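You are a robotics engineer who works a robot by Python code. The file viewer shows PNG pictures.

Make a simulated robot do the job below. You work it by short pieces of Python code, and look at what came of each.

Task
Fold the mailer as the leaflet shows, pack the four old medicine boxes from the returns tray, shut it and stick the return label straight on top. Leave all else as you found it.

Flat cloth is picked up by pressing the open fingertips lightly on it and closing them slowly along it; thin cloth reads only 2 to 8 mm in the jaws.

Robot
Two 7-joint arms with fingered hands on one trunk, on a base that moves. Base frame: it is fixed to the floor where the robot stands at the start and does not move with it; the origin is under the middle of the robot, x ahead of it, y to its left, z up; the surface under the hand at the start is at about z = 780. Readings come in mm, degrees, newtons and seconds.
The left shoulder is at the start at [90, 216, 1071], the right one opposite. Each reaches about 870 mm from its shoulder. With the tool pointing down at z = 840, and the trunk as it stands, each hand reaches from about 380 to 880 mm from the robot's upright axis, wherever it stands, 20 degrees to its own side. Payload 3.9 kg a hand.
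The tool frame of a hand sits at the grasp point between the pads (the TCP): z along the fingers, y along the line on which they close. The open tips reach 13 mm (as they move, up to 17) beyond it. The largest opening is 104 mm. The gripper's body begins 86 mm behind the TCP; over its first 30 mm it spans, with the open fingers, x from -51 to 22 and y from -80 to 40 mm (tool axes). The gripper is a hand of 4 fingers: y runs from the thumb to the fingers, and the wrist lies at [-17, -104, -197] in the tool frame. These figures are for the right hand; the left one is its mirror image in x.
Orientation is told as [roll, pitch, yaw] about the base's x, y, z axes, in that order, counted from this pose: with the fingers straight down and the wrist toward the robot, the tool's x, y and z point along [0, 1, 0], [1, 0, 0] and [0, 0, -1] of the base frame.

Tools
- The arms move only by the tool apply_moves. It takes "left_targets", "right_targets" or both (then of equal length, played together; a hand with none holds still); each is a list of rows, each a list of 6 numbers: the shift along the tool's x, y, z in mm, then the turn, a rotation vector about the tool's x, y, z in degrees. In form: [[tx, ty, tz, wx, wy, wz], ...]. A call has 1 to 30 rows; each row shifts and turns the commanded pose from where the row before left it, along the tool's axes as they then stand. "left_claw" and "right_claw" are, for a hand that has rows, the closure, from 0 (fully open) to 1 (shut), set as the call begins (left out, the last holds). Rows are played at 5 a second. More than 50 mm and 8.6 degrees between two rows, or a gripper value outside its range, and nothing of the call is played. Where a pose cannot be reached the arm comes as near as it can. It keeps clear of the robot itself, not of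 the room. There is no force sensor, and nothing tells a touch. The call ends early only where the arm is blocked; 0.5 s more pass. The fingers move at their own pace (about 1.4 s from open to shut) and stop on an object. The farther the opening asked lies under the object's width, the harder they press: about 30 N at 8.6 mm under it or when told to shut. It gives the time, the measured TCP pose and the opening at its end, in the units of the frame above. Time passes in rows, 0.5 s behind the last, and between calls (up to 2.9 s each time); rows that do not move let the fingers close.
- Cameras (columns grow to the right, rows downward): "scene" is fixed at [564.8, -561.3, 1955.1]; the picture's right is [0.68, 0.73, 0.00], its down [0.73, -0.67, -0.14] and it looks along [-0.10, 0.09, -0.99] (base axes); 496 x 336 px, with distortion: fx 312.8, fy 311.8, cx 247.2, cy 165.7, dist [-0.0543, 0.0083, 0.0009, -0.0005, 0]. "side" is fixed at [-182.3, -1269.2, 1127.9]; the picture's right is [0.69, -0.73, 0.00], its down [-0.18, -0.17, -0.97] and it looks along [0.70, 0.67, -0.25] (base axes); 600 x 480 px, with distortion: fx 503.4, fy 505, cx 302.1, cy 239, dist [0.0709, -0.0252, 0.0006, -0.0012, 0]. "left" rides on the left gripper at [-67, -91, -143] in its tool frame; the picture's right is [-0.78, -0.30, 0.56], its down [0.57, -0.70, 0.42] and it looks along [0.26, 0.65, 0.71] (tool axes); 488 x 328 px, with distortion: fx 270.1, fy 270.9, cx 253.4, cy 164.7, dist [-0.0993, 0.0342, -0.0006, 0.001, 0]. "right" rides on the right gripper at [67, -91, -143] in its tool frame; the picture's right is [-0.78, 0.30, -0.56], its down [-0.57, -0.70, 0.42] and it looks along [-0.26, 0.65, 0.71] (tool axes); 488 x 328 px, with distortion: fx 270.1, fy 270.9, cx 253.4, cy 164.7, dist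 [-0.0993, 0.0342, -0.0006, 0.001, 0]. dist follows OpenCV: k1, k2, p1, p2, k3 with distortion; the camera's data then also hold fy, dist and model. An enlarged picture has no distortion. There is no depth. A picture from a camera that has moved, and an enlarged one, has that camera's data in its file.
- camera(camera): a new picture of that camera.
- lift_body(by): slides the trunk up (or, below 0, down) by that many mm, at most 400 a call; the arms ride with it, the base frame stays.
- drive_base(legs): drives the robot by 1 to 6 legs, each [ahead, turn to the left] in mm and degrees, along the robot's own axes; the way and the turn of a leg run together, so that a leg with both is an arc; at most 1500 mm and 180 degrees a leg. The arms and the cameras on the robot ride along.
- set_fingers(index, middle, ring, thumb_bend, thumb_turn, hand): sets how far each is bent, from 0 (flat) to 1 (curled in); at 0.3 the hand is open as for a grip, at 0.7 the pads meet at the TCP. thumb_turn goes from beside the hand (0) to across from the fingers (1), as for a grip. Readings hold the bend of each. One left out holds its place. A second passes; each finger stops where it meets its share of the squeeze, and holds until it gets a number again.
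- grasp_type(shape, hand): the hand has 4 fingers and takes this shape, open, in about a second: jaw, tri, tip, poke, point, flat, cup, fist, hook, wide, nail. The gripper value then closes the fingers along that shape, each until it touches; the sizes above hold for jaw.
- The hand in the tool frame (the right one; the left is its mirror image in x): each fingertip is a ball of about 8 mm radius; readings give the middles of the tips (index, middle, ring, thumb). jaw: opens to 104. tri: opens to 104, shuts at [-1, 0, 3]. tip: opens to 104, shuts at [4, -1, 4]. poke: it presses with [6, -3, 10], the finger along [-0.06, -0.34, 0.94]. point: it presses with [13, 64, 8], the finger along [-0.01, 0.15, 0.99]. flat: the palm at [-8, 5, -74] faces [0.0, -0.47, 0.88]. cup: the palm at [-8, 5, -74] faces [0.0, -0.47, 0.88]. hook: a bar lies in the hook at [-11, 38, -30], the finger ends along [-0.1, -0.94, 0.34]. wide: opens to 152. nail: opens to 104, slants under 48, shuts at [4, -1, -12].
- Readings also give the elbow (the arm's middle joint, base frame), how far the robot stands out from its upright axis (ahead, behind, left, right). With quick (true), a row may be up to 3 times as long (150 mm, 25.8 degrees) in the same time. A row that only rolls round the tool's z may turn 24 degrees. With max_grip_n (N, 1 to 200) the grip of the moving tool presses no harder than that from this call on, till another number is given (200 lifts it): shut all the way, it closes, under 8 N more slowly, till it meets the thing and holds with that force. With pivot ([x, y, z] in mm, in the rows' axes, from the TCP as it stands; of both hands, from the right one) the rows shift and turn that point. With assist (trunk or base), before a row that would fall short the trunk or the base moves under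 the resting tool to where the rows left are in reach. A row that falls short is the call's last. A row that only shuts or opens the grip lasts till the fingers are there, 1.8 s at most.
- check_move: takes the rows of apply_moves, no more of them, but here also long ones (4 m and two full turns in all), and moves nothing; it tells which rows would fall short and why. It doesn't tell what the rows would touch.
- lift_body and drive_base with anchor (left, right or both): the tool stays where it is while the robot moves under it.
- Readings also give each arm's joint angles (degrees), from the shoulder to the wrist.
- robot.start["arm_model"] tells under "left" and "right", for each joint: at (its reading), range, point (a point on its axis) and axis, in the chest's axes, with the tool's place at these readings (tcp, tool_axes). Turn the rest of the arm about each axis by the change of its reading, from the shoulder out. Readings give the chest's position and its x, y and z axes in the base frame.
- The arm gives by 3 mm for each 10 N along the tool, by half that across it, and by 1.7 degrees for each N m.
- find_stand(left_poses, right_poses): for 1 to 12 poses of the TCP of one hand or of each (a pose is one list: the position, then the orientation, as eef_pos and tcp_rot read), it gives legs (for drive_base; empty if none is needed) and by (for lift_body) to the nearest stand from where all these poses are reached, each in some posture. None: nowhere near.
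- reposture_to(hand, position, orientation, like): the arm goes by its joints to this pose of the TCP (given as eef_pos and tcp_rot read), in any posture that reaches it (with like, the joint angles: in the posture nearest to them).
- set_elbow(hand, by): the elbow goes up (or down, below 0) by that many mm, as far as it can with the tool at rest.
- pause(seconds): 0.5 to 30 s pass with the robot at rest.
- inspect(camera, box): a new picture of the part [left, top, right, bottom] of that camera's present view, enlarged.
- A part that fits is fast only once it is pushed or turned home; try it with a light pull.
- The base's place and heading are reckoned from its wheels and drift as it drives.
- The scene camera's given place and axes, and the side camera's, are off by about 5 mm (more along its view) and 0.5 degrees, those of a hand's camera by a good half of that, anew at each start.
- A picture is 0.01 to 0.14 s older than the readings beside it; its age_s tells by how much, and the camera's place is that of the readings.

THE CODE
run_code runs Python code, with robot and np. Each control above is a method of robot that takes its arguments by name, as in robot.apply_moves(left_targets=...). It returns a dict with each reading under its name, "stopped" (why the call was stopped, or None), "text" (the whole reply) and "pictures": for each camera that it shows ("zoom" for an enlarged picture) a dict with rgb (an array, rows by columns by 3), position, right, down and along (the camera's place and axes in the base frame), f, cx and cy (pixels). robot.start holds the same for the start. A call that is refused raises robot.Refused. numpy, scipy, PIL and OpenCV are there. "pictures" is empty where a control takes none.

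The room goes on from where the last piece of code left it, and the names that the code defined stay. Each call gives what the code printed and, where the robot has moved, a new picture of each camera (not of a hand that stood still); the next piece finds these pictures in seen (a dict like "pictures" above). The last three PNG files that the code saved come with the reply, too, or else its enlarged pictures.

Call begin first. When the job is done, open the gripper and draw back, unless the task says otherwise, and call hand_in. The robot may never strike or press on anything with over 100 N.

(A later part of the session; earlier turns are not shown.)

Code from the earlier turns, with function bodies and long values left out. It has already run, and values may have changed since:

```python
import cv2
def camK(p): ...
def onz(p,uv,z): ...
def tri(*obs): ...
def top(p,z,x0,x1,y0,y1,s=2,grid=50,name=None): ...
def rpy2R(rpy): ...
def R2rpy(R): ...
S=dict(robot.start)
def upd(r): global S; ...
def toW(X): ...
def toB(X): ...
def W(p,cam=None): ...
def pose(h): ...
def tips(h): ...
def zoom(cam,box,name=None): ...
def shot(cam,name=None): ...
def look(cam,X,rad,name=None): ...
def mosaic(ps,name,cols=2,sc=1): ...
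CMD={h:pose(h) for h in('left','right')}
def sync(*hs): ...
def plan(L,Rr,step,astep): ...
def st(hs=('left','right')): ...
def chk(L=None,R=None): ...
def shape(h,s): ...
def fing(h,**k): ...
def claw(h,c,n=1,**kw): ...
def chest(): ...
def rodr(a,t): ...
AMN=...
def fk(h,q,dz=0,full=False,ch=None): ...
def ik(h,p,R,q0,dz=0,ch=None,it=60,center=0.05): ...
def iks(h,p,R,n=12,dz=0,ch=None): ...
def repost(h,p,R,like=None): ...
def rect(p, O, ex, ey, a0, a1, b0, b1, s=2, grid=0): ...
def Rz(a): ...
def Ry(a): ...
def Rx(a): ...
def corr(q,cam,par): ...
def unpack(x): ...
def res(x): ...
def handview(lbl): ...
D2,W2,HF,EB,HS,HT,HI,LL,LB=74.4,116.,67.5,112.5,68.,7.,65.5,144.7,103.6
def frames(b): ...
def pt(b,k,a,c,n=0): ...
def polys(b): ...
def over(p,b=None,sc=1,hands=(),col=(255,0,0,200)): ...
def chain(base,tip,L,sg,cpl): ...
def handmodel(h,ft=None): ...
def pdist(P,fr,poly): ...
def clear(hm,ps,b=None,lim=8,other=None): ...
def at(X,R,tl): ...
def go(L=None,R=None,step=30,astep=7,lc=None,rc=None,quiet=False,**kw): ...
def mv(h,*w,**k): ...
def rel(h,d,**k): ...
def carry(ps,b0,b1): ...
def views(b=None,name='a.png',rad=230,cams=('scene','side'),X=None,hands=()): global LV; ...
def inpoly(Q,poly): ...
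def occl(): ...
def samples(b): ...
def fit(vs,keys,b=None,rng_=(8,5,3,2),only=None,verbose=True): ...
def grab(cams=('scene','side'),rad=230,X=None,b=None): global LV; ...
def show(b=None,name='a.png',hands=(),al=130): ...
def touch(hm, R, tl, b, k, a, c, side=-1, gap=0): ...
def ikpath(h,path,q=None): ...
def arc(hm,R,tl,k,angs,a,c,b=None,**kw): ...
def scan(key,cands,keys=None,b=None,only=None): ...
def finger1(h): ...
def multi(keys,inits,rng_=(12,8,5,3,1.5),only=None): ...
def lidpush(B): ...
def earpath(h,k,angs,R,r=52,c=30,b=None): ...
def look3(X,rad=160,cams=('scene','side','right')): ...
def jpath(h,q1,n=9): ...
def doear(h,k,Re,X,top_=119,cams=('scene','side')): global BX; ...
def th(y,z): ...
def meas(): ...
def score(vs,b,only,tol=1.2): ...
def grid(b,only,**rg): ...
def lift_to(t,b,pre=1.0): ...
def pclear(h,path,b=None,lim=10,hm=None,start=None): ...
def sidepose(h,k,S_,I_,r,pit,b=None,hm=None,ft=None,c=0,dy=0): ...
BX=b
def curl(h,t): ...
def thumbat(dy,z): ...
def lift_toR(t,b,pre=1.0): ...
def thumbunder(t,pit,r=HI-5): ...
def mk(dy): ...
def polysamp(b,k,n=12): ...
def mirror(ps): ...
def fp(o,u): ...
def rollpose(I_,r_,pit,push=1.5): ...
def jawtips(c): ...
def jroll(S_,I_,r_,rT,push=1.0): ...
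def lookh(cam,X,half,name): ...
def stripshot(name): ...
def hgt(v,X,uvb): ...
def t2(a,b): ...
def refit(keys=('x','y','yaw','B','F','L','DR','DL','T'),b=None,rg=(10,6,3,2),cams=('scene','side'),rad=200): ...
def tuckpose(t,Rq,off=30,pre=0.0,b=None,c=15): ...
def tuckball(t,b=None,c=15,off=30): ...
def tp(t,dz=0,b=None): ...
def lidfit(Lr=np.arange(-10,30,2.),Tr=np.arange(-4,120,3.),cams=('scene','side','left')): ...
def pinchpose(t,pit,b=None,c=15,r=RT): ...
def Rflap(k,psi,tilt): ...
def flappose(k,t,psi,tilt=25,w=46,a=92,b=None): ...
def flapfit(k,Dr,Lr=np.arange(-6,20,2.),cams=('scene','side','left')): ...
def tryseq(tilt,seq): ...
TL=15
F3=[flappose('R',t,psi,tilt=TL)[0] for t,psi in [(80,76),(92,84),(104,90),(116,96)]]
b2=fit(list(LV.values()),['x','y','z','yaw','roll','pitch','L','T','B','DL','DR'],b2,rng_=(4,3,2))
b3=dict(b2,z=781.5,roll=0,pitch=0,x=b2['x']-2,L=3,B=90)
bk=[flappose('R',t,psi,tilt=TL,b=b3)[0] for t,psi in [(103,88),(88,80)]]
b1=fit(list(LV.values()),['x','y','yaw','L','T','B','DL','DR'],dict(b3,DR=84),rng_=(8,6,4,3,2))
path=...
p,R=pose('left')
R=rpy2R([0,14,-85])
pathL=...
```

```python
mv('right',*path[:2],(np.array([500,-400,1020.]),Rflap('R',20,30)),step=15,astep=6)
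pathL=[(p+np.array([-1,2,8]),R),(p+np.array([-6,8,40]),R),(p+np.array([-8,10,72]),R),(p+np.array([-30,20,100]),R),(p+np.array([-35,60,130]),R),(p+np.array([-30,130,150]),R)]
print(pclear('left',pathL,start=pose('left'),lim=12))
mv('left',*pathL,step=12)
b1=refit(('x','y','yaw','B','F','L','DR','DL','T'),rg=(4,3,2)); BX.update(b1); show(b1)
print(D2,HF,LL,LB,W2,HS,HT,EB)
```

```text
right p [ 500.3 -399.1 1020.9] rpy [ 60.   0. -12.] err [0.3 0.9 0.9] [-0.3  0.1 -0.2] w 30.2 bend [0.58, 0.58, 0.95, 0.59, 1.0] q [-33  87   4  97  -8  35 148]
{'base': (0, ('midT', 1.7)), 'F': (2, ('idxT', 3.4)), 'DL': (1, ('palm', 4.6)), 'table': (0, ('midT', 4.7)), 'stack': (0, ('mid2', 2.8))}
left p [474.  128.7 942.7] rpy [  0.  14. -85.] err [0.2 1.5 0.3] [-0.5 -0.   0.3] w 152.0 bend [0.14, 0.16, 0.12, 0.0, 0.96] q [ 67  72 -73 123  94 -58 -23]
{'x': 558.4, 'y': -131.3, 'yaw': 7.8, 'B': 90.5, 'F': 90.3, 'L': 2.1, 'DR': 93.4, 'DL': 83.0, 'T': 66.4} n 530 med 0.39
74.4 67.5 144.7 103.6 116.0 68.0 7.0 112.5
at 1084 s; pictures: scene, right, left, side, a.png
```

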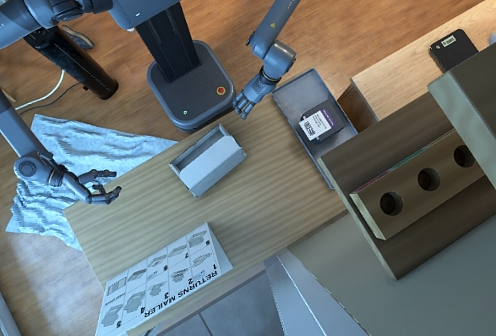

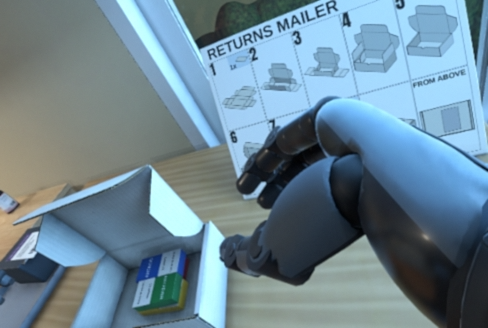

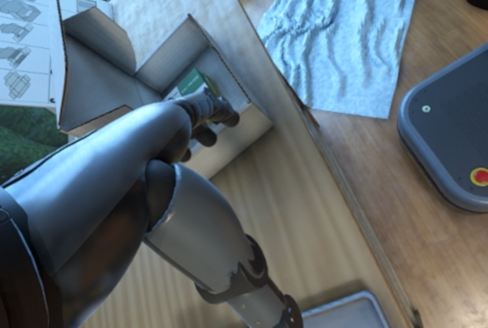

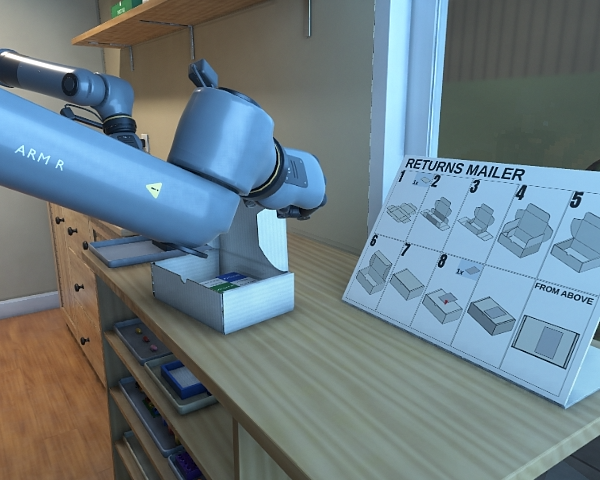

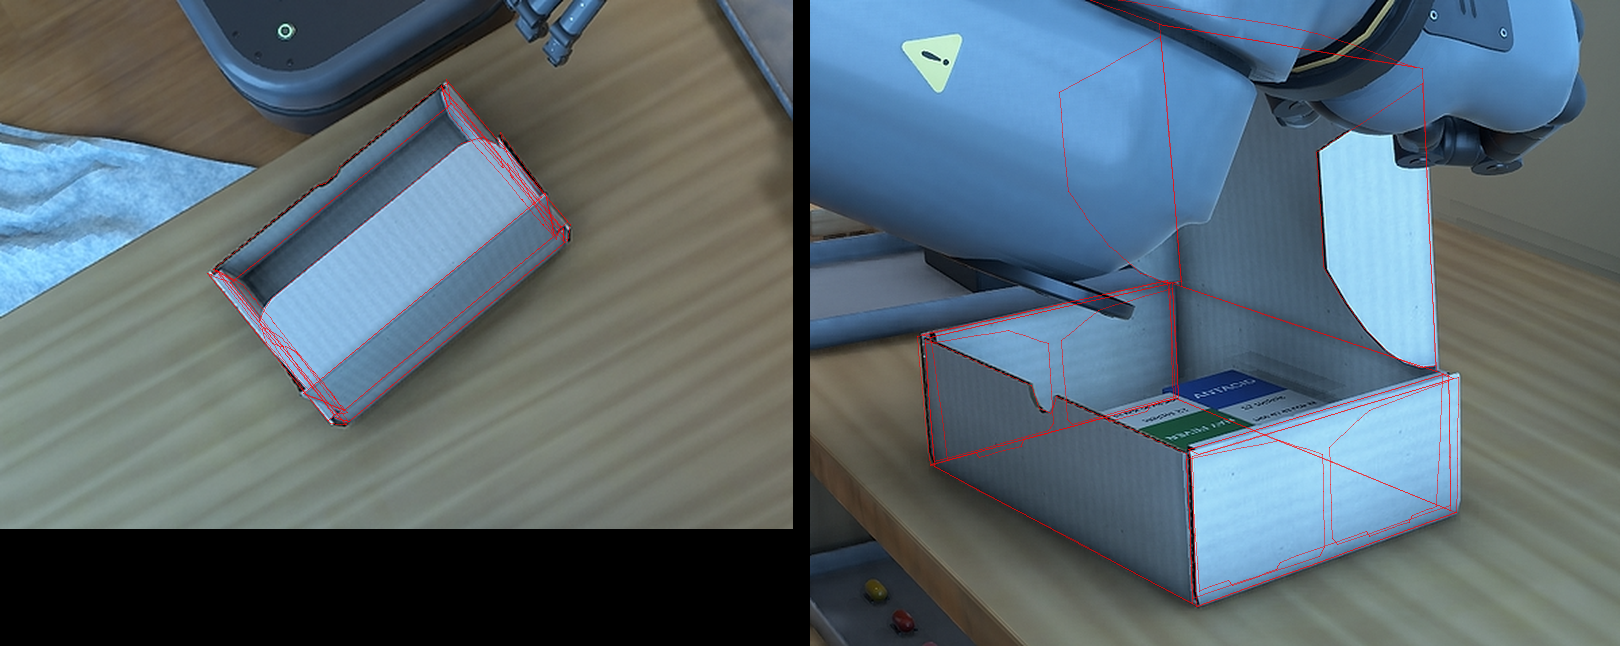

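```python
print(AMN['left']['rng'].tolist())
ftRj=np.array([[12,59,3],[-11,60,4],[-35,60,0],[0,-60,1.]]); ftLj=ftRj*np.array([-1,1,1])
hmRj=handmodel('right',ftRj); hmLj=handmodel('left',ftLj)
def lidstate(phi,T,b=None):
    b=dict(b or BX); b.update(L=180-phi-b['B'],T=T); return b
def pushpose(phi,T,pit,r=42,c=30,dy=0,b=None,ft=None,roll=0):
    b=lidstate(phi,T,b); R_=rpy2R([roll,pit,b['yaw']+dy])
    return at(pt(b,'T',r,c,-10.0),R_,(ftRj if ft is None else ft)[3]),b
seqC=[(87,66,5),(70,72,5),(55,77,0),(40,79,-8),(31,82,-15),(30,106,-22),(22,106,-22)]
for phi,T,pit in seqC:
    ps,b=pushpose(phi,T,pit)
    print(phi,T,ps[0].round(0),clear(hmRj,ps,b,10),[(o[0].round(0).astype(int).tolist(),round(o[1])) for o in iks('right',*ps,n=10)][:2])
def stoppose(lean,pit,dyaw=0,bi=-15,h=38,ft=None,b=None):
    b=b or BX; ft=ftLj if ft is None else ft
    R_=Rz(b['yaw'])@Ry(lean)@rpy2R([0,pit,-90+dyaw])
    return at(pt(b,'base',D2+1.5+8.3,bi,h),R_,ft[0])
for lean in(0,10,20,30):
  for pit in(-15,0,15):
    ps=stoppose(lean,pit,-5)
    print(lean,pit,ps[0].round(0),clear(hmLj,ps,lidstate(55,77),8),[(o[0].round(0).astype(int).tolist(),round(o[1])) for o in iks('left',*ps,n=8)][:1])
```

```text
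[[-66.0, 170.0], [-23.0, 147.0], [-147.0, 147.0], [2.0, 144.0], [-164.0, 164.0], [-115.0, 115.0], [-172.0, 172.0]]
87 66 [ 644.  -89. 1014.] {'T': ('thT', -0.5)} [([78, 56, -77, 103, 61, -65, 63], 41), ([91, 56, -88, 82, -98, 55, -137], 35)]
70 72 [596. -96. 989.] {'T': ('thT', -0.5)} [([41, 36, -37, 110, 33, -91, 47], 24)]
55 77 [ 562. -100.  962.] {'T': ('thT', -0.5)} [([88, 66, -91, 107, -117, 52, -115], 37), ([29, 36, -37, 119, 22, -88, 47], 25)]
40 79 [ 538. -104.  933.] {'T': ('thT', -0.5)} [([78, 69, -86, 117, -138, 55, -101], 26), ([20, 41, -41, 125, 10, -77, 52], 19)]
31 82 [ 528. -105.  914.] {'T': ('thT', -0.5)} [([3, 22, -33, 124, -8, -69, 36], 20), ([23, 54, -55, 127, 0, -66, 70], 17)]
30 106 [ 538. -104.  906.] {'T': ('thT', -0.5)} [([5, 34, -40, 122, -14, -59, 53], 22), ([17, 50, -53, 123, -12, -60, 72], 21)]
22 106 [ 535. -104.  886.] {'F': ('thT', 4.5), 'L': ('th2', 5.2), 'T': ('thT', -0.5)} [([3, 33, -41, 120, -17, -56, 53], 24), ([15, 49, -54, 121, -16, -58, 73], 23)]
0 -15 [653. -76. 807.] {'B': ('idx2', 0.3), 'L': ('idx2', 2.0), 'table': ('thT', 1.6)} []
0 0 [653. -75. 822.] {'B': ('idx2', -0.0), 'L': ('idx2', 1.2)} [([72, -1, -49, 21, 90, -61, -68], 19)]
0 15 [653. -78. 838.] {'B': ('idx2', -0.4), 'L': ('idx2', 0.5)} []
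10 -15 [651. -77. 804.] {'B': ('idxT', 0.6), 'L': ('idx2', 7.0), 'table': ('thT', -1.8)} []
10 0 [653. -75. 819.] {'B': ('idxT', 0.6), 'L': ('idx2', 6.4)} []
10 15 [656. -78. 834.] {'B': ('idxT', 0.6), 'L': ('idx2', 5.6)} []
20 -15 [648. -77. 802.] {'B': ('idxT', 0.6), 'table': ('thT', -4.2)} []
20 0 [653. -75. 816.] {'B': ('idxT', 0.6)} []
20 15 [658. -77. 831.] {'B': ('idxT', 0.6)} []
30 -15 [645. -78. 800.] {'base': ('thT', 5.4), 'B': ('idxT', 0.6), 'table': ('thT', -5.5)} []
30 0 [652. -75. 814.] {'B': ('idxT', 0.6)} []
30 15 [660. -77. 827.] {'B': ('idxT', 0.6)} []
at 1084 s; pictures: none, as the robot has not moved
```

```python
ftRc=np.array([[6,-7,-57],[-11,-8,-57],[-30,-7,-57],[0,-60,1.]]); hmRc=handmodel('right',ftRc)
def stoppose(lean,pit,dyaw,bi,h=45,ft=None,b=None):
    b=b or BX; ft=ftLj if ft is None else ft
    R_=Rz(b['yaw'])@Ry(lean)@rpy2R([0,pit,dyaw])
    return at(pt(b,'base',D2+1.5+8.3,bi,h),R_,ft[0])
for dyaw in(-75,-60,-45):
  for bi in(40,65):
    for lean,pit in((0,0),(10,0),(0,-15),(10,-15)):
        ps=stoppose(lean,pit,dyaw,bi)
        pr,b=pushpose(30,106,-22,c=bi-5)
        print(dyaw,bi,lean,pit,ps[0].round(0),clear(hmLj,ps,lidstate(33,80),8,other=(hmRc,pr)),[(o[0].round(0).astype(int).tolist(),round(o[1])) for o in iks('left',*ps,n=6)][:1])
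```

```text
-75 40 0 0 [625. -21. 830.] {'B': ('idx2', 0.4), 'L': ('idx2', 1.1)} [([54, 28, -61, 76, 73, -49, -20], 51)]
-75 40 10 0 [625. -21. 830.] {'B': ('idxT', 0.7), 'L': ('idx2', 5.1)} [([57, 22, -55, 63, 82, -59, -27], 45)]
-75 40 0 -15 [625. -22. 814.] {'B': ('idx2', -1.2), 'L': ('idx2', -0.4)} [([62, 35, -92, 61, -24, 22, 93], 55)]
-75 40 10 -15 [623. -23. 815.] {'B': ('idxT', 0.7), 'L': ('idx2', 3.5)} [([63, 31, -90, 51, -27, 34, 102], 49)]
-75 65 0 0 [621.   4. 830.] {'B': ('idx2', 0.4), 'L': ('idx2', 1.1)} [([53, 32, -60, 79, 74, -50, -21], 55)]
-75 65 10 0 [622.   4. 830.] {'B': ('idxT', 0.7), 'L': ('idx2', 5.1)} [([55, 26, -54, 67, 83, -59, -28], 49)]
-75 65 0 -15 [622.   2. 814.] {'B': ('idx2', -1.2), 'L': ('idx2', -0.4)} [([42, 31, -50, 80, 80, -40, -37], 54)]
-75 65 10 -15 [620.   2. 815.] {'B': ('idxT', 0.7), 'L': ('idx2', 3.5)} [([59, 34, -83, 53, -35, 37, 104], 51)]
-60 40 0 0 [610. -26. 830.] {'B': ('idx2', 0.2), 'L': ('idx2', 0.9)} [([52, 32, -66, 85, 54, -46, 11], 55)]
-60 40 10 0 [611. -26. 833.] {'B': ('idxT', 0.7), 'L': ('idx2', 5.0)} [([56, 29, -64, 77, 70, -51, 3], 52)]
-60 40 0 -15 [610. -27. 814.] {'B': ('idx2', -2.8), 'L': ('idx2', -2.1)} [([42, 34, -64, 88, 45, -28, 11], 56)]
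-60 40 10 -15 [609. -27. 818.] {'B': ('idxT', 0.7), 'L': ('idx2', 1.9)} [([47, 34, -63, 85, 63, -34, 4], 57)]
-60 65 0 0 [606.  -1. 830.] {'B': ('idx2', 0.2), 'L': ('idx2', 0.9)} [([51, 36, -66, 88, 55, -45, 10], 56)]
-60 65 10 0 [607.  -1. 833.] {'B': ('idxT', 0.7), 'L': ('idx2', 5.0)} [([54, 32, -63, 81, 71, -52, 2], 55)]
-60 65 0 -15 [607.  -2. 814.] {'B': ('idx2', -2.8), 'L': ('idx2', -2.1)} [([41, 38, -64, 91, 47, -27, 9], 53)]
-60 65 10 -15 [605.  -3. 818.] {'B': ('idxT', 0.7), 'L': ('idx2', 1.9)} [([45, 37, -62, 87, 66, -34, 1], 57)]
-45 40 0 0 [597. -35. 830.] {'B': ('idx2', 0.0), 'L': ('idx2', 0.7), 'DL': ('th1', 0.1), 'BL': ('th3', 5.0), 'SL': ('th2', -2.8), 'UL': ('th2', -2.3), 'IL': ('th2', 3.3)} [([49, 31, -68, 90, 36, -51, 37], 54)]
-45 40 10 0 [598. -35. 835.] {'B': ('idxT', 0.7), 'L': ('idx2', 4.8), 'DL': ('th1', 5.1), 'SL': ('th3', 0.4), 'UL': ('th3', 1.2), 'IL': ('th3', 6.9)} [([56, 30, -69, 85, 54, -53, 31], 53)]
-45 40 0 -15 [598. -36. 814.] {'B': ('idx2', -4.3), 'L': ('idx2', -3.5), 'DL': ('th1', 4.6), 'BL': ('th2', 1.6), 'SL': ('th1', -5.8), 'UL': ('th1', -4.5), 'IL': ('th1', 1.1)} [([35, 30, -62, 91, 14, -36, 41], 53)]
-45 40 10 -15 [596. -36. 820.] {'B': ('idx2', -0.3), 'L': ('idx2', 0.4), 'DL': ('th1', 6.5), 'BL': ('th2', 2.5), 'SL': ('th2', -3.0), 'UL': ('th2', -1.5), 'IL': ('th2', 4.0)} [([42, 32, -65, 91, 32, -40, 38], 53)]
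-45 65 0 0 [593. -10. 830.] {'B': ('idx2', 0.0), 'L': ('idx2', 0.7)} [([48, 35, -68, 93, 37, -50, 36], 51)]
-45 65 10 0 [594. -10. 835.] {'B': ('idxT', 0.7), 'L': ('idx2', 4.8)} [([54, 34, -68, 88, 55, -52, 30], 56)]
-45 65 0 -15 [594. -11. 814.] {'B': ('idx2', -4.3), 'L': ('idx2', -3.5)} [([33, 34, -61, 94, 15, -35, 39], 50)]
-45 65 10 -15 [593. -11. 820.] {'B': ('idx2', -0.3), 'L': ('idx2', 0.4)} [([41, 36, -64, 94, 34, -39, 37], 50)]
at 1084 s; pictures: none, as the robot has not moved
```

```python
PS=stoppose(14,0,-75,40,42)
for phi,T,pit in seqC:
    pr,b=pushpose(phi,T,pit,c=38)
    print(phi,T,clear(hmLj,PS,b,12,other=(hmRj,pr)),clear(hmRj,pr,b,10))
shape('left','jaw'); shape('right','jaw'); print(S['right_fingertips'],S['left_fingertips'],S['right_bend'])
Pq=np.array([470,-300,1090.]); Rq=rpy2R([0,0,8])
for o in iks('right',Pq,Rq,14): print(o[0].round(0),round(o[1]))
print(chk(R=[(Pq,Rq)]).split('\n')[0])
```

```text
87 66 {'B': ('idxT', 0.7), 'L': ('idx2', 6.3), 'DL': ('palm', 11.8)} {'T': ('thT', -0.5)}
70 72 {'B': ('idxT', 0.7), 'L': ('idx2', 6.5)} {'T': ('thT', -0.5)}
55 77 {'B': ('idxT', 0.7), 'L': ('idx2', 6.7)} {'T': ('thT', -0.5)}
40 79 {'B': ('idxT', 0.7), 'L': ('idx2', 7.1)} {'T': ('thT', -0.5)}
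31 82 {'B': ('idxT', 0.7), 'L': ('idx2', 7.3)} {'T': ('thT', -0.5)}
30 106 {'B': ('idxT', 0.7), 'L': ('idx2', 7.3)} {'T': ('thT', -0.5)}
22 106 {'B': ('idxT', 0.7), 'L': ('idx2', 7.5)} {'F': ('thT', 4.5), 'L': ('th2', 5.2), 'T': ('thT', -0.5)}
[[11.5, 57.1, 2.3], [-11.1, 57.7, 4.4], [-34.9, 49.0, 2.0], [-1.1, -58.7, 1.0]] [[-11.9, 59.6, 2.3], [11.1, 59.8, 4.2], [35.2, 60.0, 0.6], [0.0, -60.2, 0.6]] [0.31, 0.31, 0.37, 0.36, 0.98]
[-13.  88.  22. 140.  73. -68.  41.] 4
[141. -19. 142. 143. 116.  73.  75.] 1
right hand would fall short: row 1 (row 1: joint 1, 7 at its end (1 is at the shoulder); short by 59.0 mm and 29.0 degrees; another posture of the arm reaches the last pose; with assist the robot looks for a place from which the rows are in reach)
at 1087 s; pictures: scene, right, left, side
```

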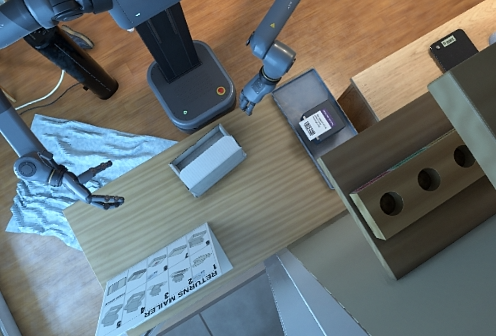

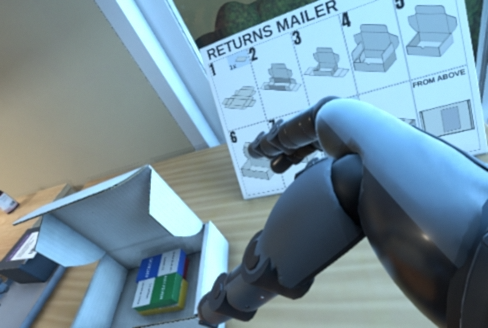

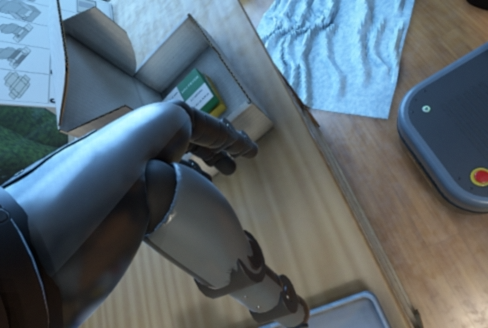

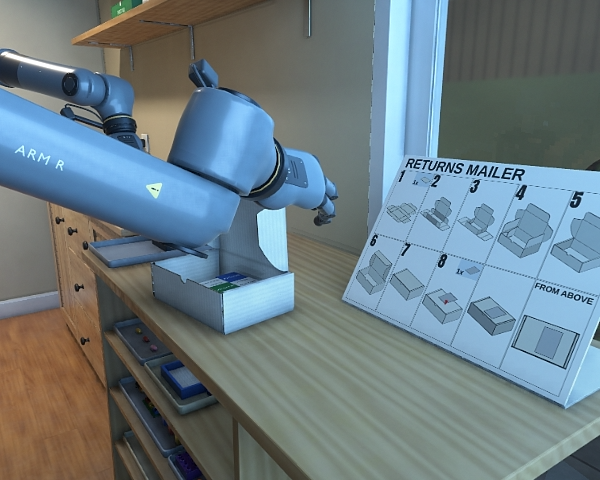

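```python
rel('right',[0,-50,90],step=30)
Pq=np.array([520,-430,1110.])
so=iks('right',Pq,Rq,14)
for o in so: print(o[0].round(0),round(o[1]))
repost('right',Pq,Rq,like=[10,70,0,120,60,-75,35])
ax=Rz(BX['yaw'])[:,0]
pathL=[(np.array([560,110,950.]),rpy2R([0,5,-72])),(PS[0]+ax*25+np.array([0,40,80]),PS[1]),(PS[0]+ax*15+np.array([0,5,10]),PS[1])]
print(pclear('left',pathL,lim=15)); print(chk(L=pathL).split('\n')[0])
pr0=pushpose(87,66,5,c=38)[0]
pathR=[(np.array([600,-200,1110.]),Rq),(pr0[0]+np.array([0,0,60]),pr0[1]),(pr0[0]+np.array([0,0,15]),pr0[1])]
print(pclear('right',pathR,lim=15)); print(chk(R=pathR+[pushpose(*s,c=38)[0] for s in seqC]).split('\n')[0])
```

```text
right p [ 499.4 -448.7 1112.3] rpy [ 60.   0. -12.] err [-0.6  1.3  2.3] [-0.1  0.1  0.2] w 95.0 bend [0.31, 0.3, 0.3, 0.36, 0.98] q [-45  91  25  89 -10  47 158]
[ -4.  83.  21. 117.  81. -72.  16.] 27
[ 48. 120. -50. 120. 104. -43.  15.] 24
[ 71. 118. -72. 121. 100. -46.  16.] 23
[113.  -0. 110.  99. -70. -87. -84.] 23
[  0. 139. -29. 103. -14.  29. 139.] 8
right p [ 520.1 -429.9 1110.5] rpy [ 0. -0.  8.] err [0.1 0.1 0.5] [ 0.1 -0.3  0.2] w 95.0 bend [0.31, 0.3, 0.3, 0.36, 0.98] q [  0  76  20 117  76 -78  15]
{'L': (1, ('idxT', 9.6)), 'DL': (1, ('idxT', 9.4))}
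every row is in reach
{'T': (2, ('thT', 12.9))}
every row is in reach
at 1096 s; pictures: scene, right, side
```

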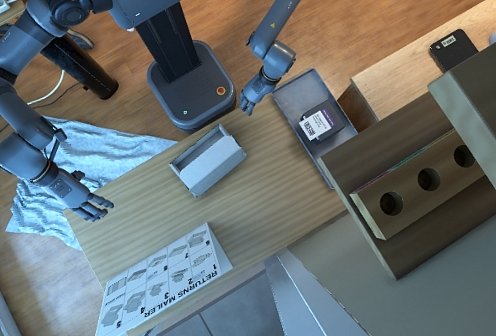

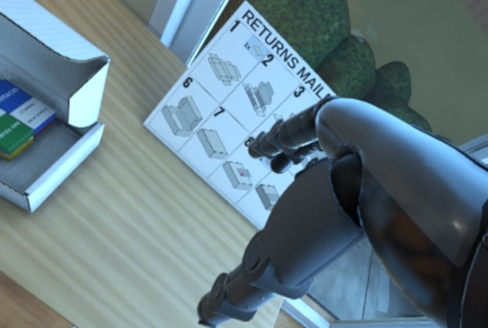

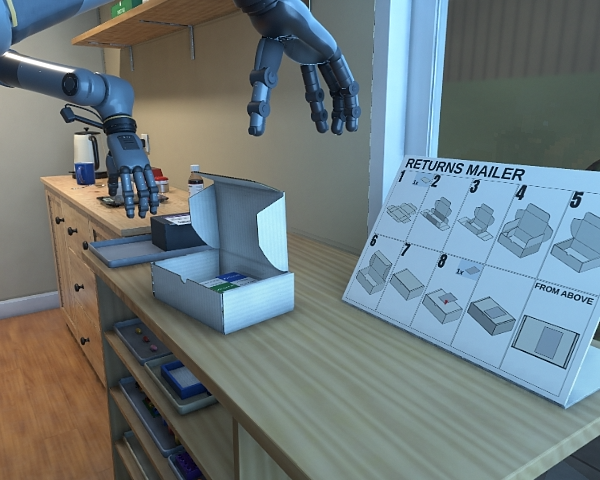

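```python
vLeaf=zoom('side',[345,235,600,410],'l1.png')
vL2=zoom('side',[495,280,590,380],'l2.png')
b1=refit(('x','y','yaw','B','F','L','DR','DL','T'),rg=(3,2)); BX.update(b1)
v=lookh('right',pt(BX,'base',0,0,40),70,'l3.png')
```

```text
{'x': 558.3, 'y': -131.3, 'yaw': 7.8, 'B': 90.8, 'F': 90.4, 'L': 1.7, 'DR': 93.2, 'DL': 84.3, 'T': 64.9} n 617 med 0.37
at 1099 s; pictures: l1.png, l2.png, l3.png
```

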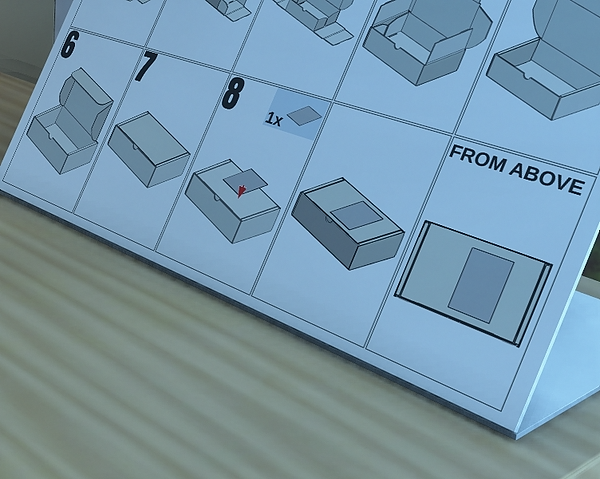

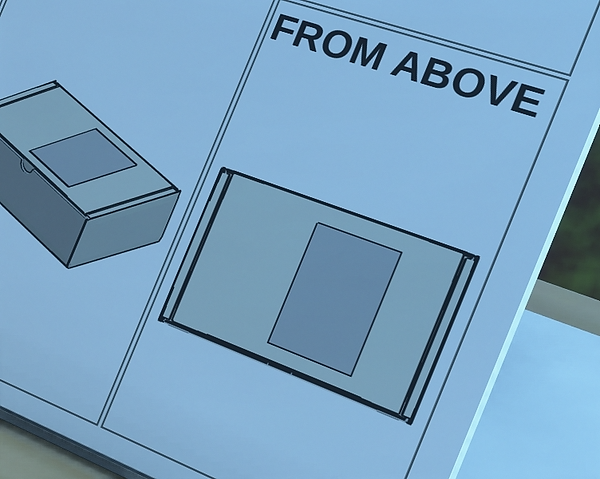

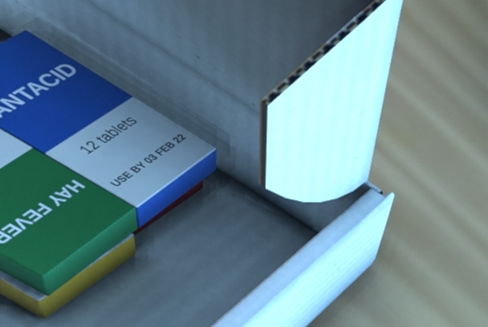

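```python
Hh=cv2.getPerspectiveTransform(np.float32([[222,167],[480,257],[412,424],[159,320]]),np.float32([[76,117.5],[76,-117.5],[-76,-117.5],[-76,117.5]]))
lb=cv2.perspectiveTransform(np.float32([[[317,223],[403,252],[352,376],[267,343]]]),Hh)[0]; print(lb.round(1),lb.mean(0))
PS=stoppose(14,0,-75,40,42,ft=np.array(S['left_fingertips']))
pathL=[(np.array([580,120,950.]),rpy2R([0,5,-72])),(PS[0]+ax*30+np.array([0,45,80]),PS[1]),(PS[0]+ax*15+np.array([0,5,10]),PS[1])]
print(pclear('left',pathL,lim=15))
mv('left',*pathL,step=20)
sync('left'); mv('left',(PS[0]+ax*1.5,PS[1]),step=4)
mv('right',*pathR,step=20)
print(tips('left').round(1),pt(BX,'base',D2+9.8,40,42).round(1))
b1=refit(('x','y','yaw','B','F','L','DR','DL','T'),rg=(3,2)); show(b1,hands=('left','right'))
```

```text
[[ 56.8  18.6]
 [ 58.1 -58.4]
 [-57.4 -58.1]
 [-58.5  19.3]] [ -0.24651814 -19.644419  ]
{}
left p [639.3 -12.2 836.8] rpy [-14.   4. -67.] err [-0.4  1.3  0.1] [-0.   0.1  0.2] w 94.7 bend [0.31, 0.3, 0.3, 0.36, 0.98] q [ 68  22 -69  51 105 -56 -34]
left p [627.  -20.5 826.7] rpy [-14.   3. -67.] err [ 0.7 -0.2  0. ] [-0.1  0.   0.2] w 94.7 bend [0.31, 0.3, 0.3, 0.36, 0.98] q [ 67  23 -71  56 103 -53 -31]
right p [ 642.9  -80.9 1027.5] rpy [-0.  5.  8.] err [ 0.1  0.4 -1.2] [-0.1 -0.2  0.1] w 95.0 bend [0.31, 0.3, 0.3, 0.36, 0.98] q [ 58  42 -48 101  46 -84  51]
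[[638.8 -80.  823.6]
 [659.  -71.3 816.4]
 [681.4 -62.1 814.2]
 [603.9  35.1 829.8]] [636.3 -80.2 823.5]
{'x': 558.8, 'y': -131.1, 'yaw': 7.5, 'B': 91.3, 'F': 92.5, 'L': 1.0, 'DR': 92.5, 'DL': 84.1, 'T': 64.9} n 484 med 0.44
at 1112 s; pictures: scene, right, left, side, a.png
```

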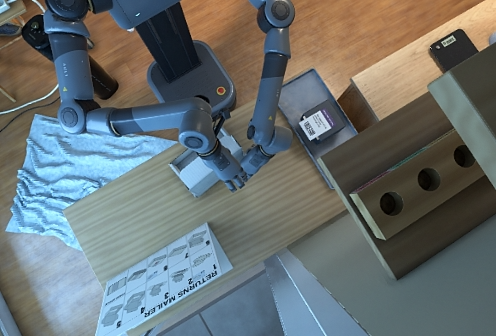

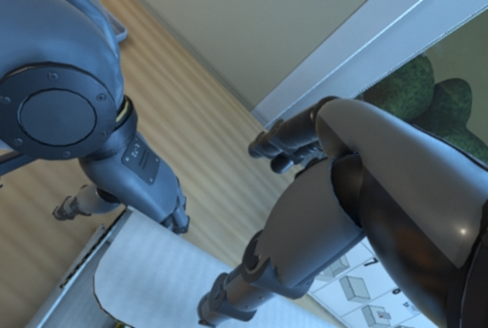

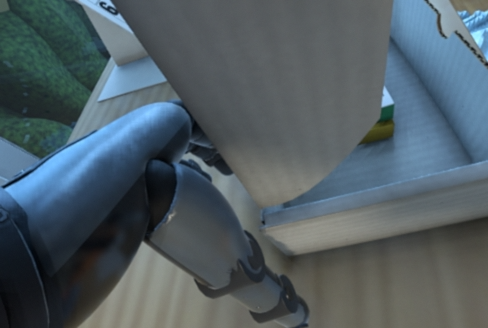

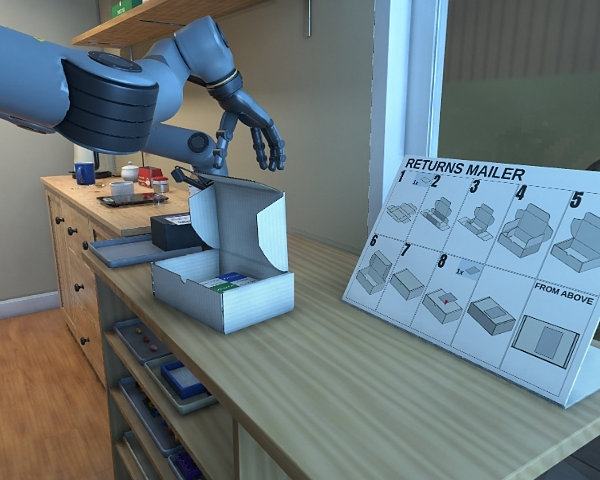

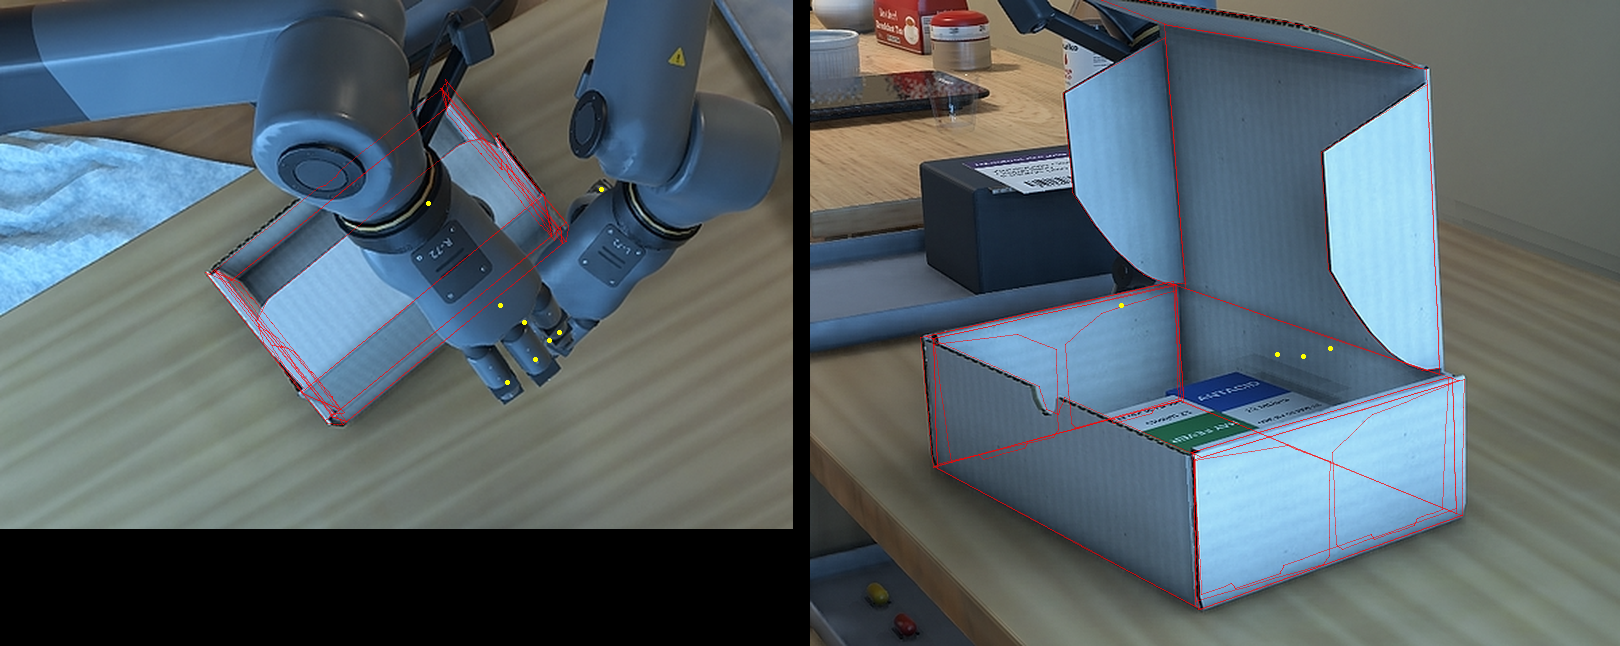

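```python
sync('right'); ftRj=np.array(S['right_fingertips']); hmRj=handmodel('right')
def cfit(phi,T,dp=8,dT=12,cams=('scene','side','right','left'),keys=('x','y','yaw','L','T','DL','DR'),rad=150):
    b0=lidstate(phi,T)
    grab(cams=cams,rad=rad,X=pt(BX,'base',0,0,100))
    b_=grid(b0,('T','L','DL','DR'),L=b0['L']+np.arange(-dp,dp+.1,2.),T=T+np.arange(-dT,dT+.1,3.))
    b_=fit(list(LV.values()),list(keys),b_,rng_=(4,3,2)); show(b_,hands=('right',))
    o,d,e_,n=frames(b_)['T']; q=tips('right')[3]-o
    print('phi',round(180-b_['B']-b_['L'],1),'T',round(b_['T'],1),'thumb r,c,n',np.round([q@d,q@e_,q@n],1),'thumb tool',S['right_fingertips'][3])
    return b_
PP=lambda phi,T,pit,**k: pushpose(phi,T,pit,c=38,**k)[0]
mv('right',PP(87,65,5),PP(82,68,5),PP(76,71,5),PP(68,74,4),step=5)
b1=cfit(68,74)
```

```text
right p [589.5 -89.1 987.7] rpy [-0.  4.  8.] err [-0.4 -0.2  2.3] [-0.2  0.4 -0.2] w 91.0 bend [0.31, 0.3, 0.3, 0.4, 0.98] q [ 48  47 -48 114  41 -84  57]
grid {'L': np.float64(17.248243574603592), 'T': np.float64(80.0)} 19.6
{'x': 558.5, 'y': -131.5, 'yaw': 7.7, 'L': 18.0, 'T': 77.6, 'DL': 83.5, 'DR': 93.2} n 677 med 0.49
phi 71.2 T 77.6 thumb r,c,n [44.9 38.6 -9.5] thumb tool [0.6, -55.2, 1.5]
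at 1119 s; pictures: scene, right, side, a.png
```

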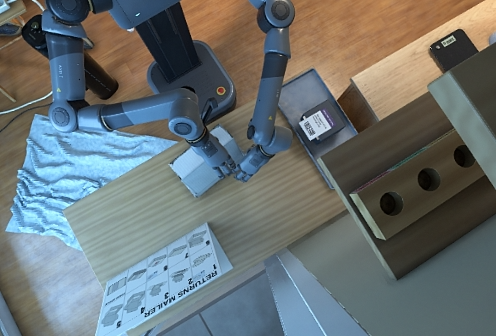

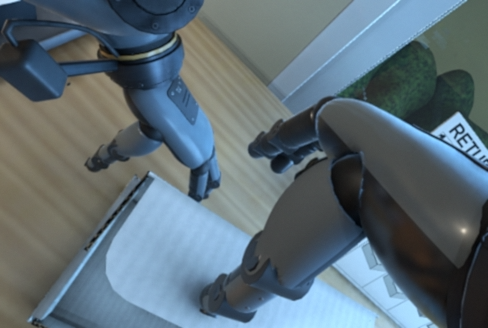

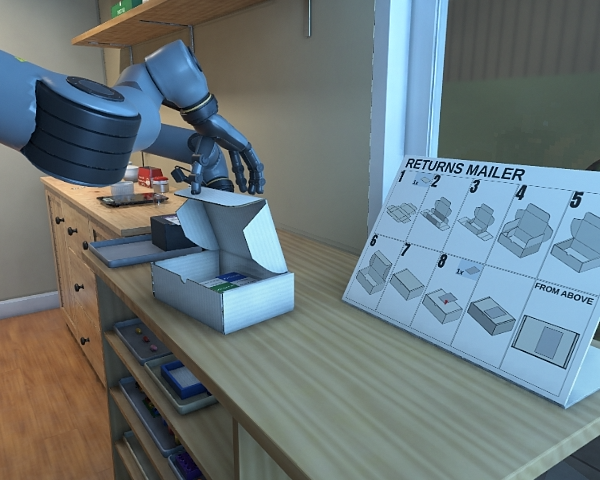

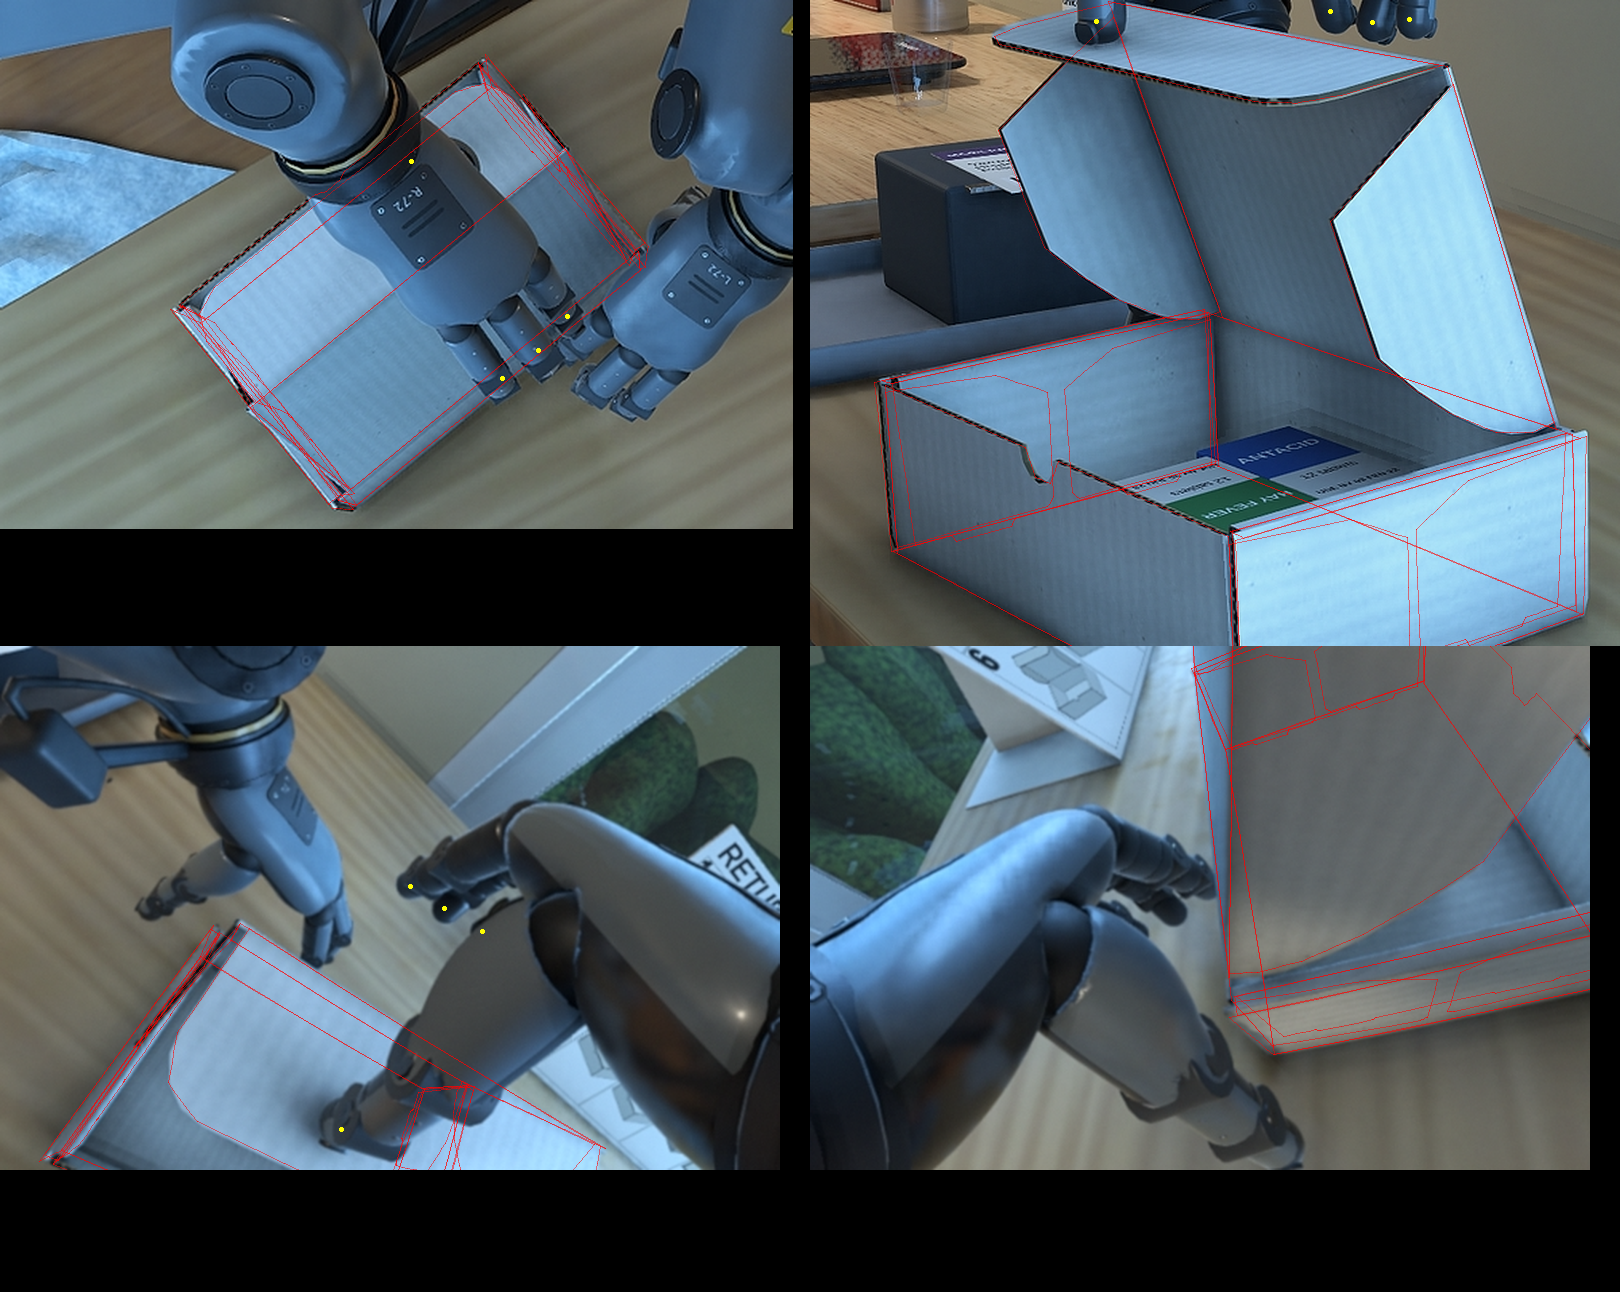

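```python
ftRj=np.array(S['right_fingertips'])
mv('right',PP(62,78,3,r=43),PP(53,80,1,r=43),step=4)
b1=cfit(55,82)
v=lookh('left',pt(BX,'base',50,108,68),70,'l3.png')
```

```text
right p [550.3 -95.3 956.8] rpy [0. 1. 8.] err [-1.7 -0.9  2.3] [ 0.1  0.4 -0.2] w 91.0 bend [0.31, 0.3, 0.3, 0.4, 0.98] q [ 40  51 -51 122  32 -80  62]
grid {'L': np.float64(32.24824357460359), 'T': np.float64(82.0)} 20.2
{'x': 559.0, 'y': -132.0, 'yaw': 7.5, 'L': 33.0, 'T': 80.8, 'DL': 84.4, 'DR': 93.8} n 650 med 0.45
phi 56.3 T 80.8 thumb r,c,n [ 51.8  37.5 -10.6] thumb tool [0.0, -54.5, 0.7]
at 1127 s; pictures: scene, right, side, a.png, l3.png
```

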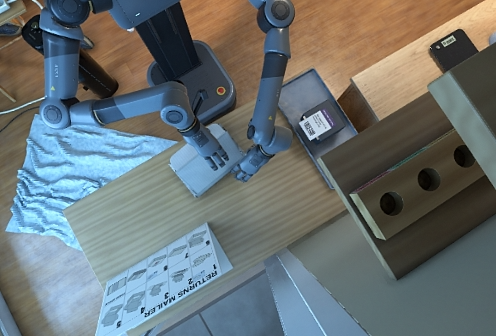

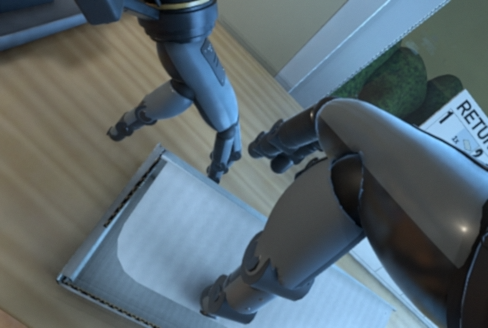

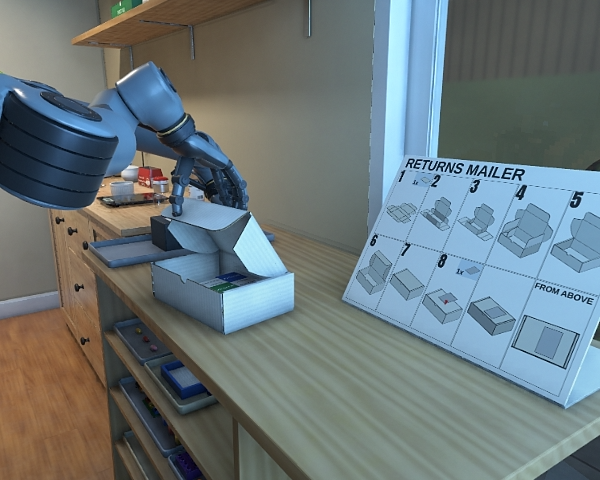

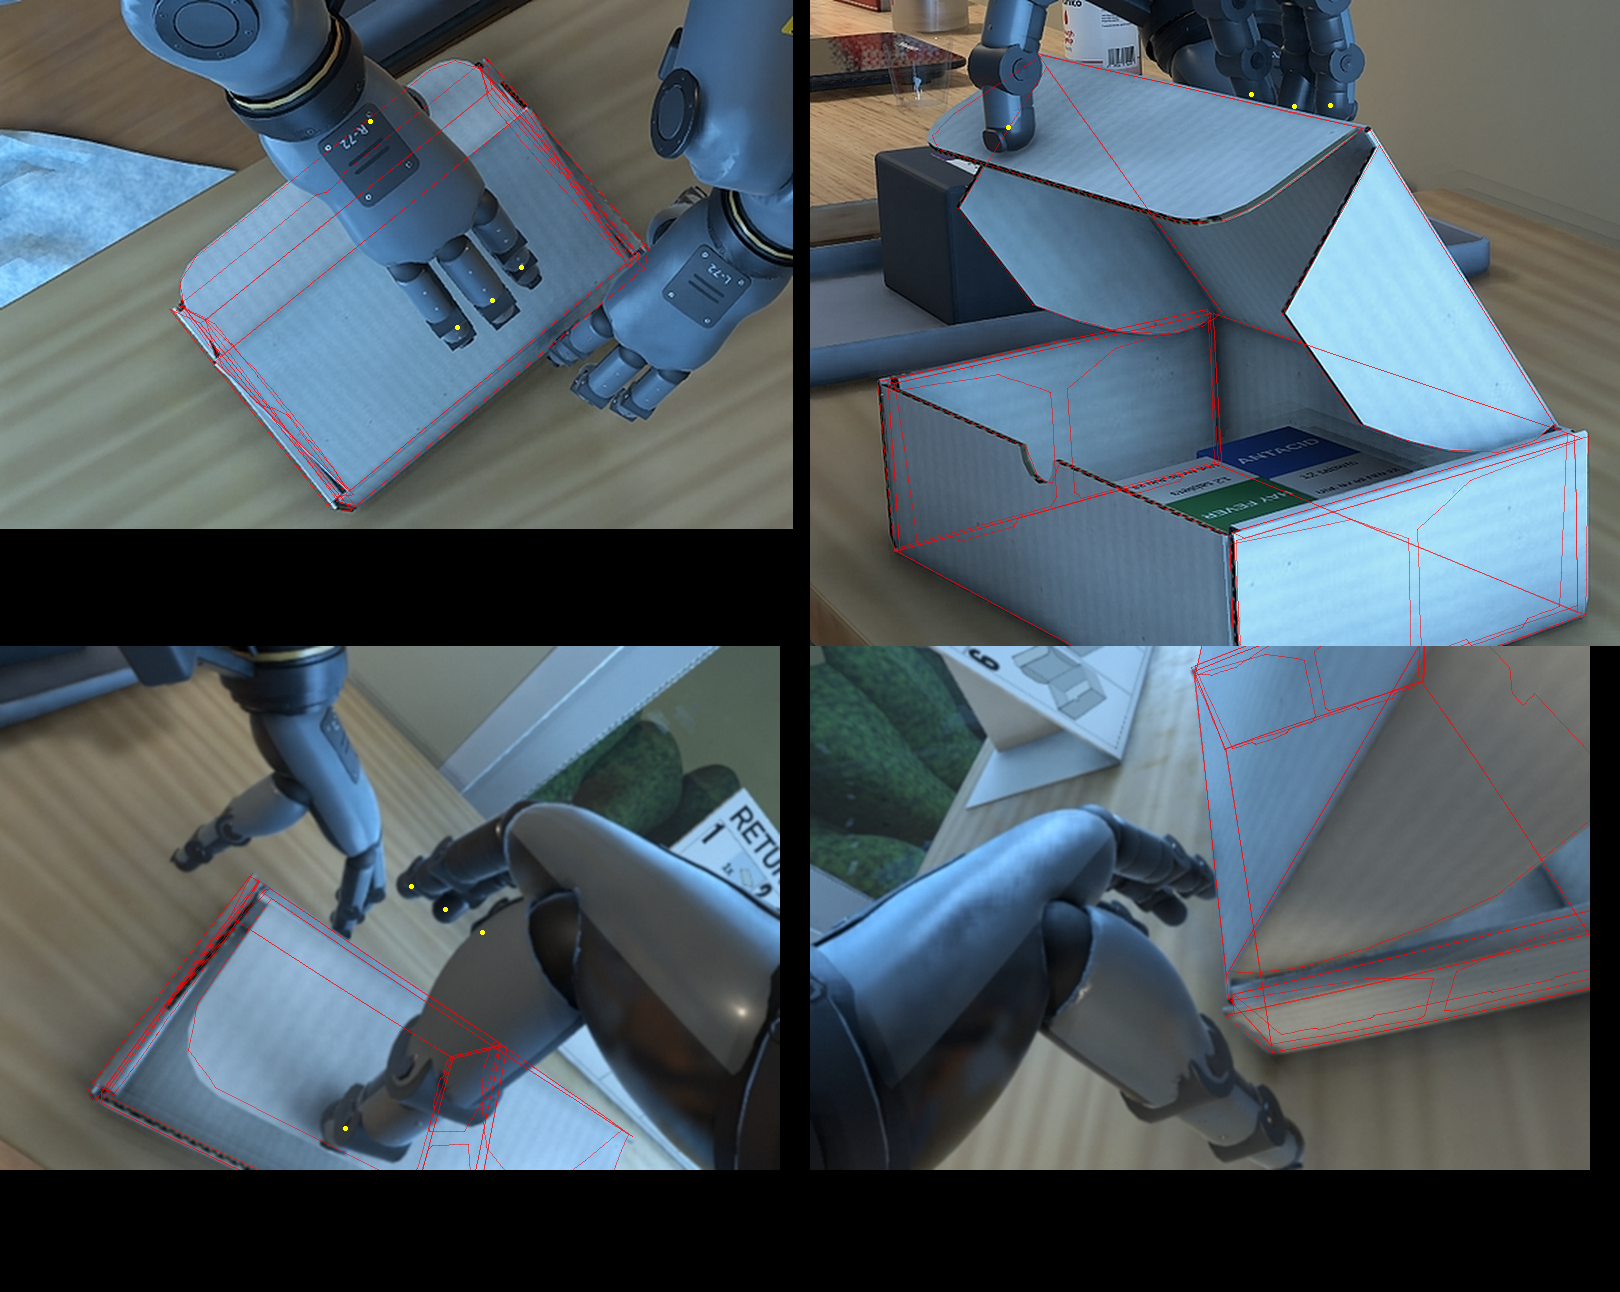

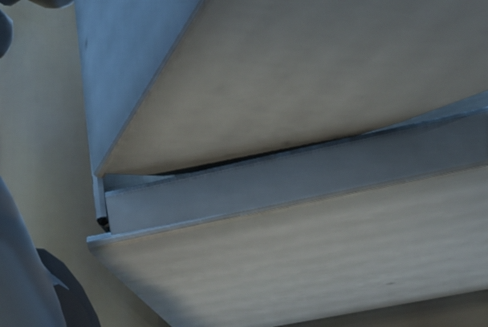

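```python
def inpanel(b,k,X):
    o,d,e_,n=frames(b)[k]; q=np.atleast_2d(X)-o; return np.c_[q@d,q@e_,q@n].round(1)
print(inpanel(b1,'L',tips('right')[:3]))
fing('right',index=0.58,middle=0.58,ring=0.58)
print(S['right_fingertips'],S['right_bend']); print(inpanel(b1,'L',tips('right')[:3]))
b1=cfit(56,81,dp=4,dT=6); print(inpanel(b1,'L',tips('right')[:3]))
```

```text
[[ 97.9  49.2 -40.9]
 [ 94.2  26.7 -42.9]
 [ 97.5   3.4 -44.5]]
[[9.4, 27.8, 5.4], [-11.0, 25.2, 3.9], [-31.9, 25.2, 0.3], [0.6, -55.5, 2.1]] [0.53, 0.57, 0.57, 0.38, 0.98]
[[112.2  47.  -14.9]
 [114.8  26.6 -13.6]
 [117.7   5.7 -15.7]]
grid {'L': np.float64(33.24824357460359), 'T': np.float64(81.0)} 20.3
{'x': 559.0, 'y': -132.0, 'yaw': 7.5, 'L': 33.4, 'T': 81.0, 'DL': 84.5, 'DR': 93.6} n 650 med 0.47
phi 55.9 T 81.0 thumb r,c,n [ 52.5  38.1 -10.3] thumb tool [0.6, -55.5, 2.1]
[[112.1  47.  -15.7]
 [114.7  26.6 -14.4]
 [117.6   5.7 -16.5]]
at 1131 s; pictures: scene, right, side, a.png
```

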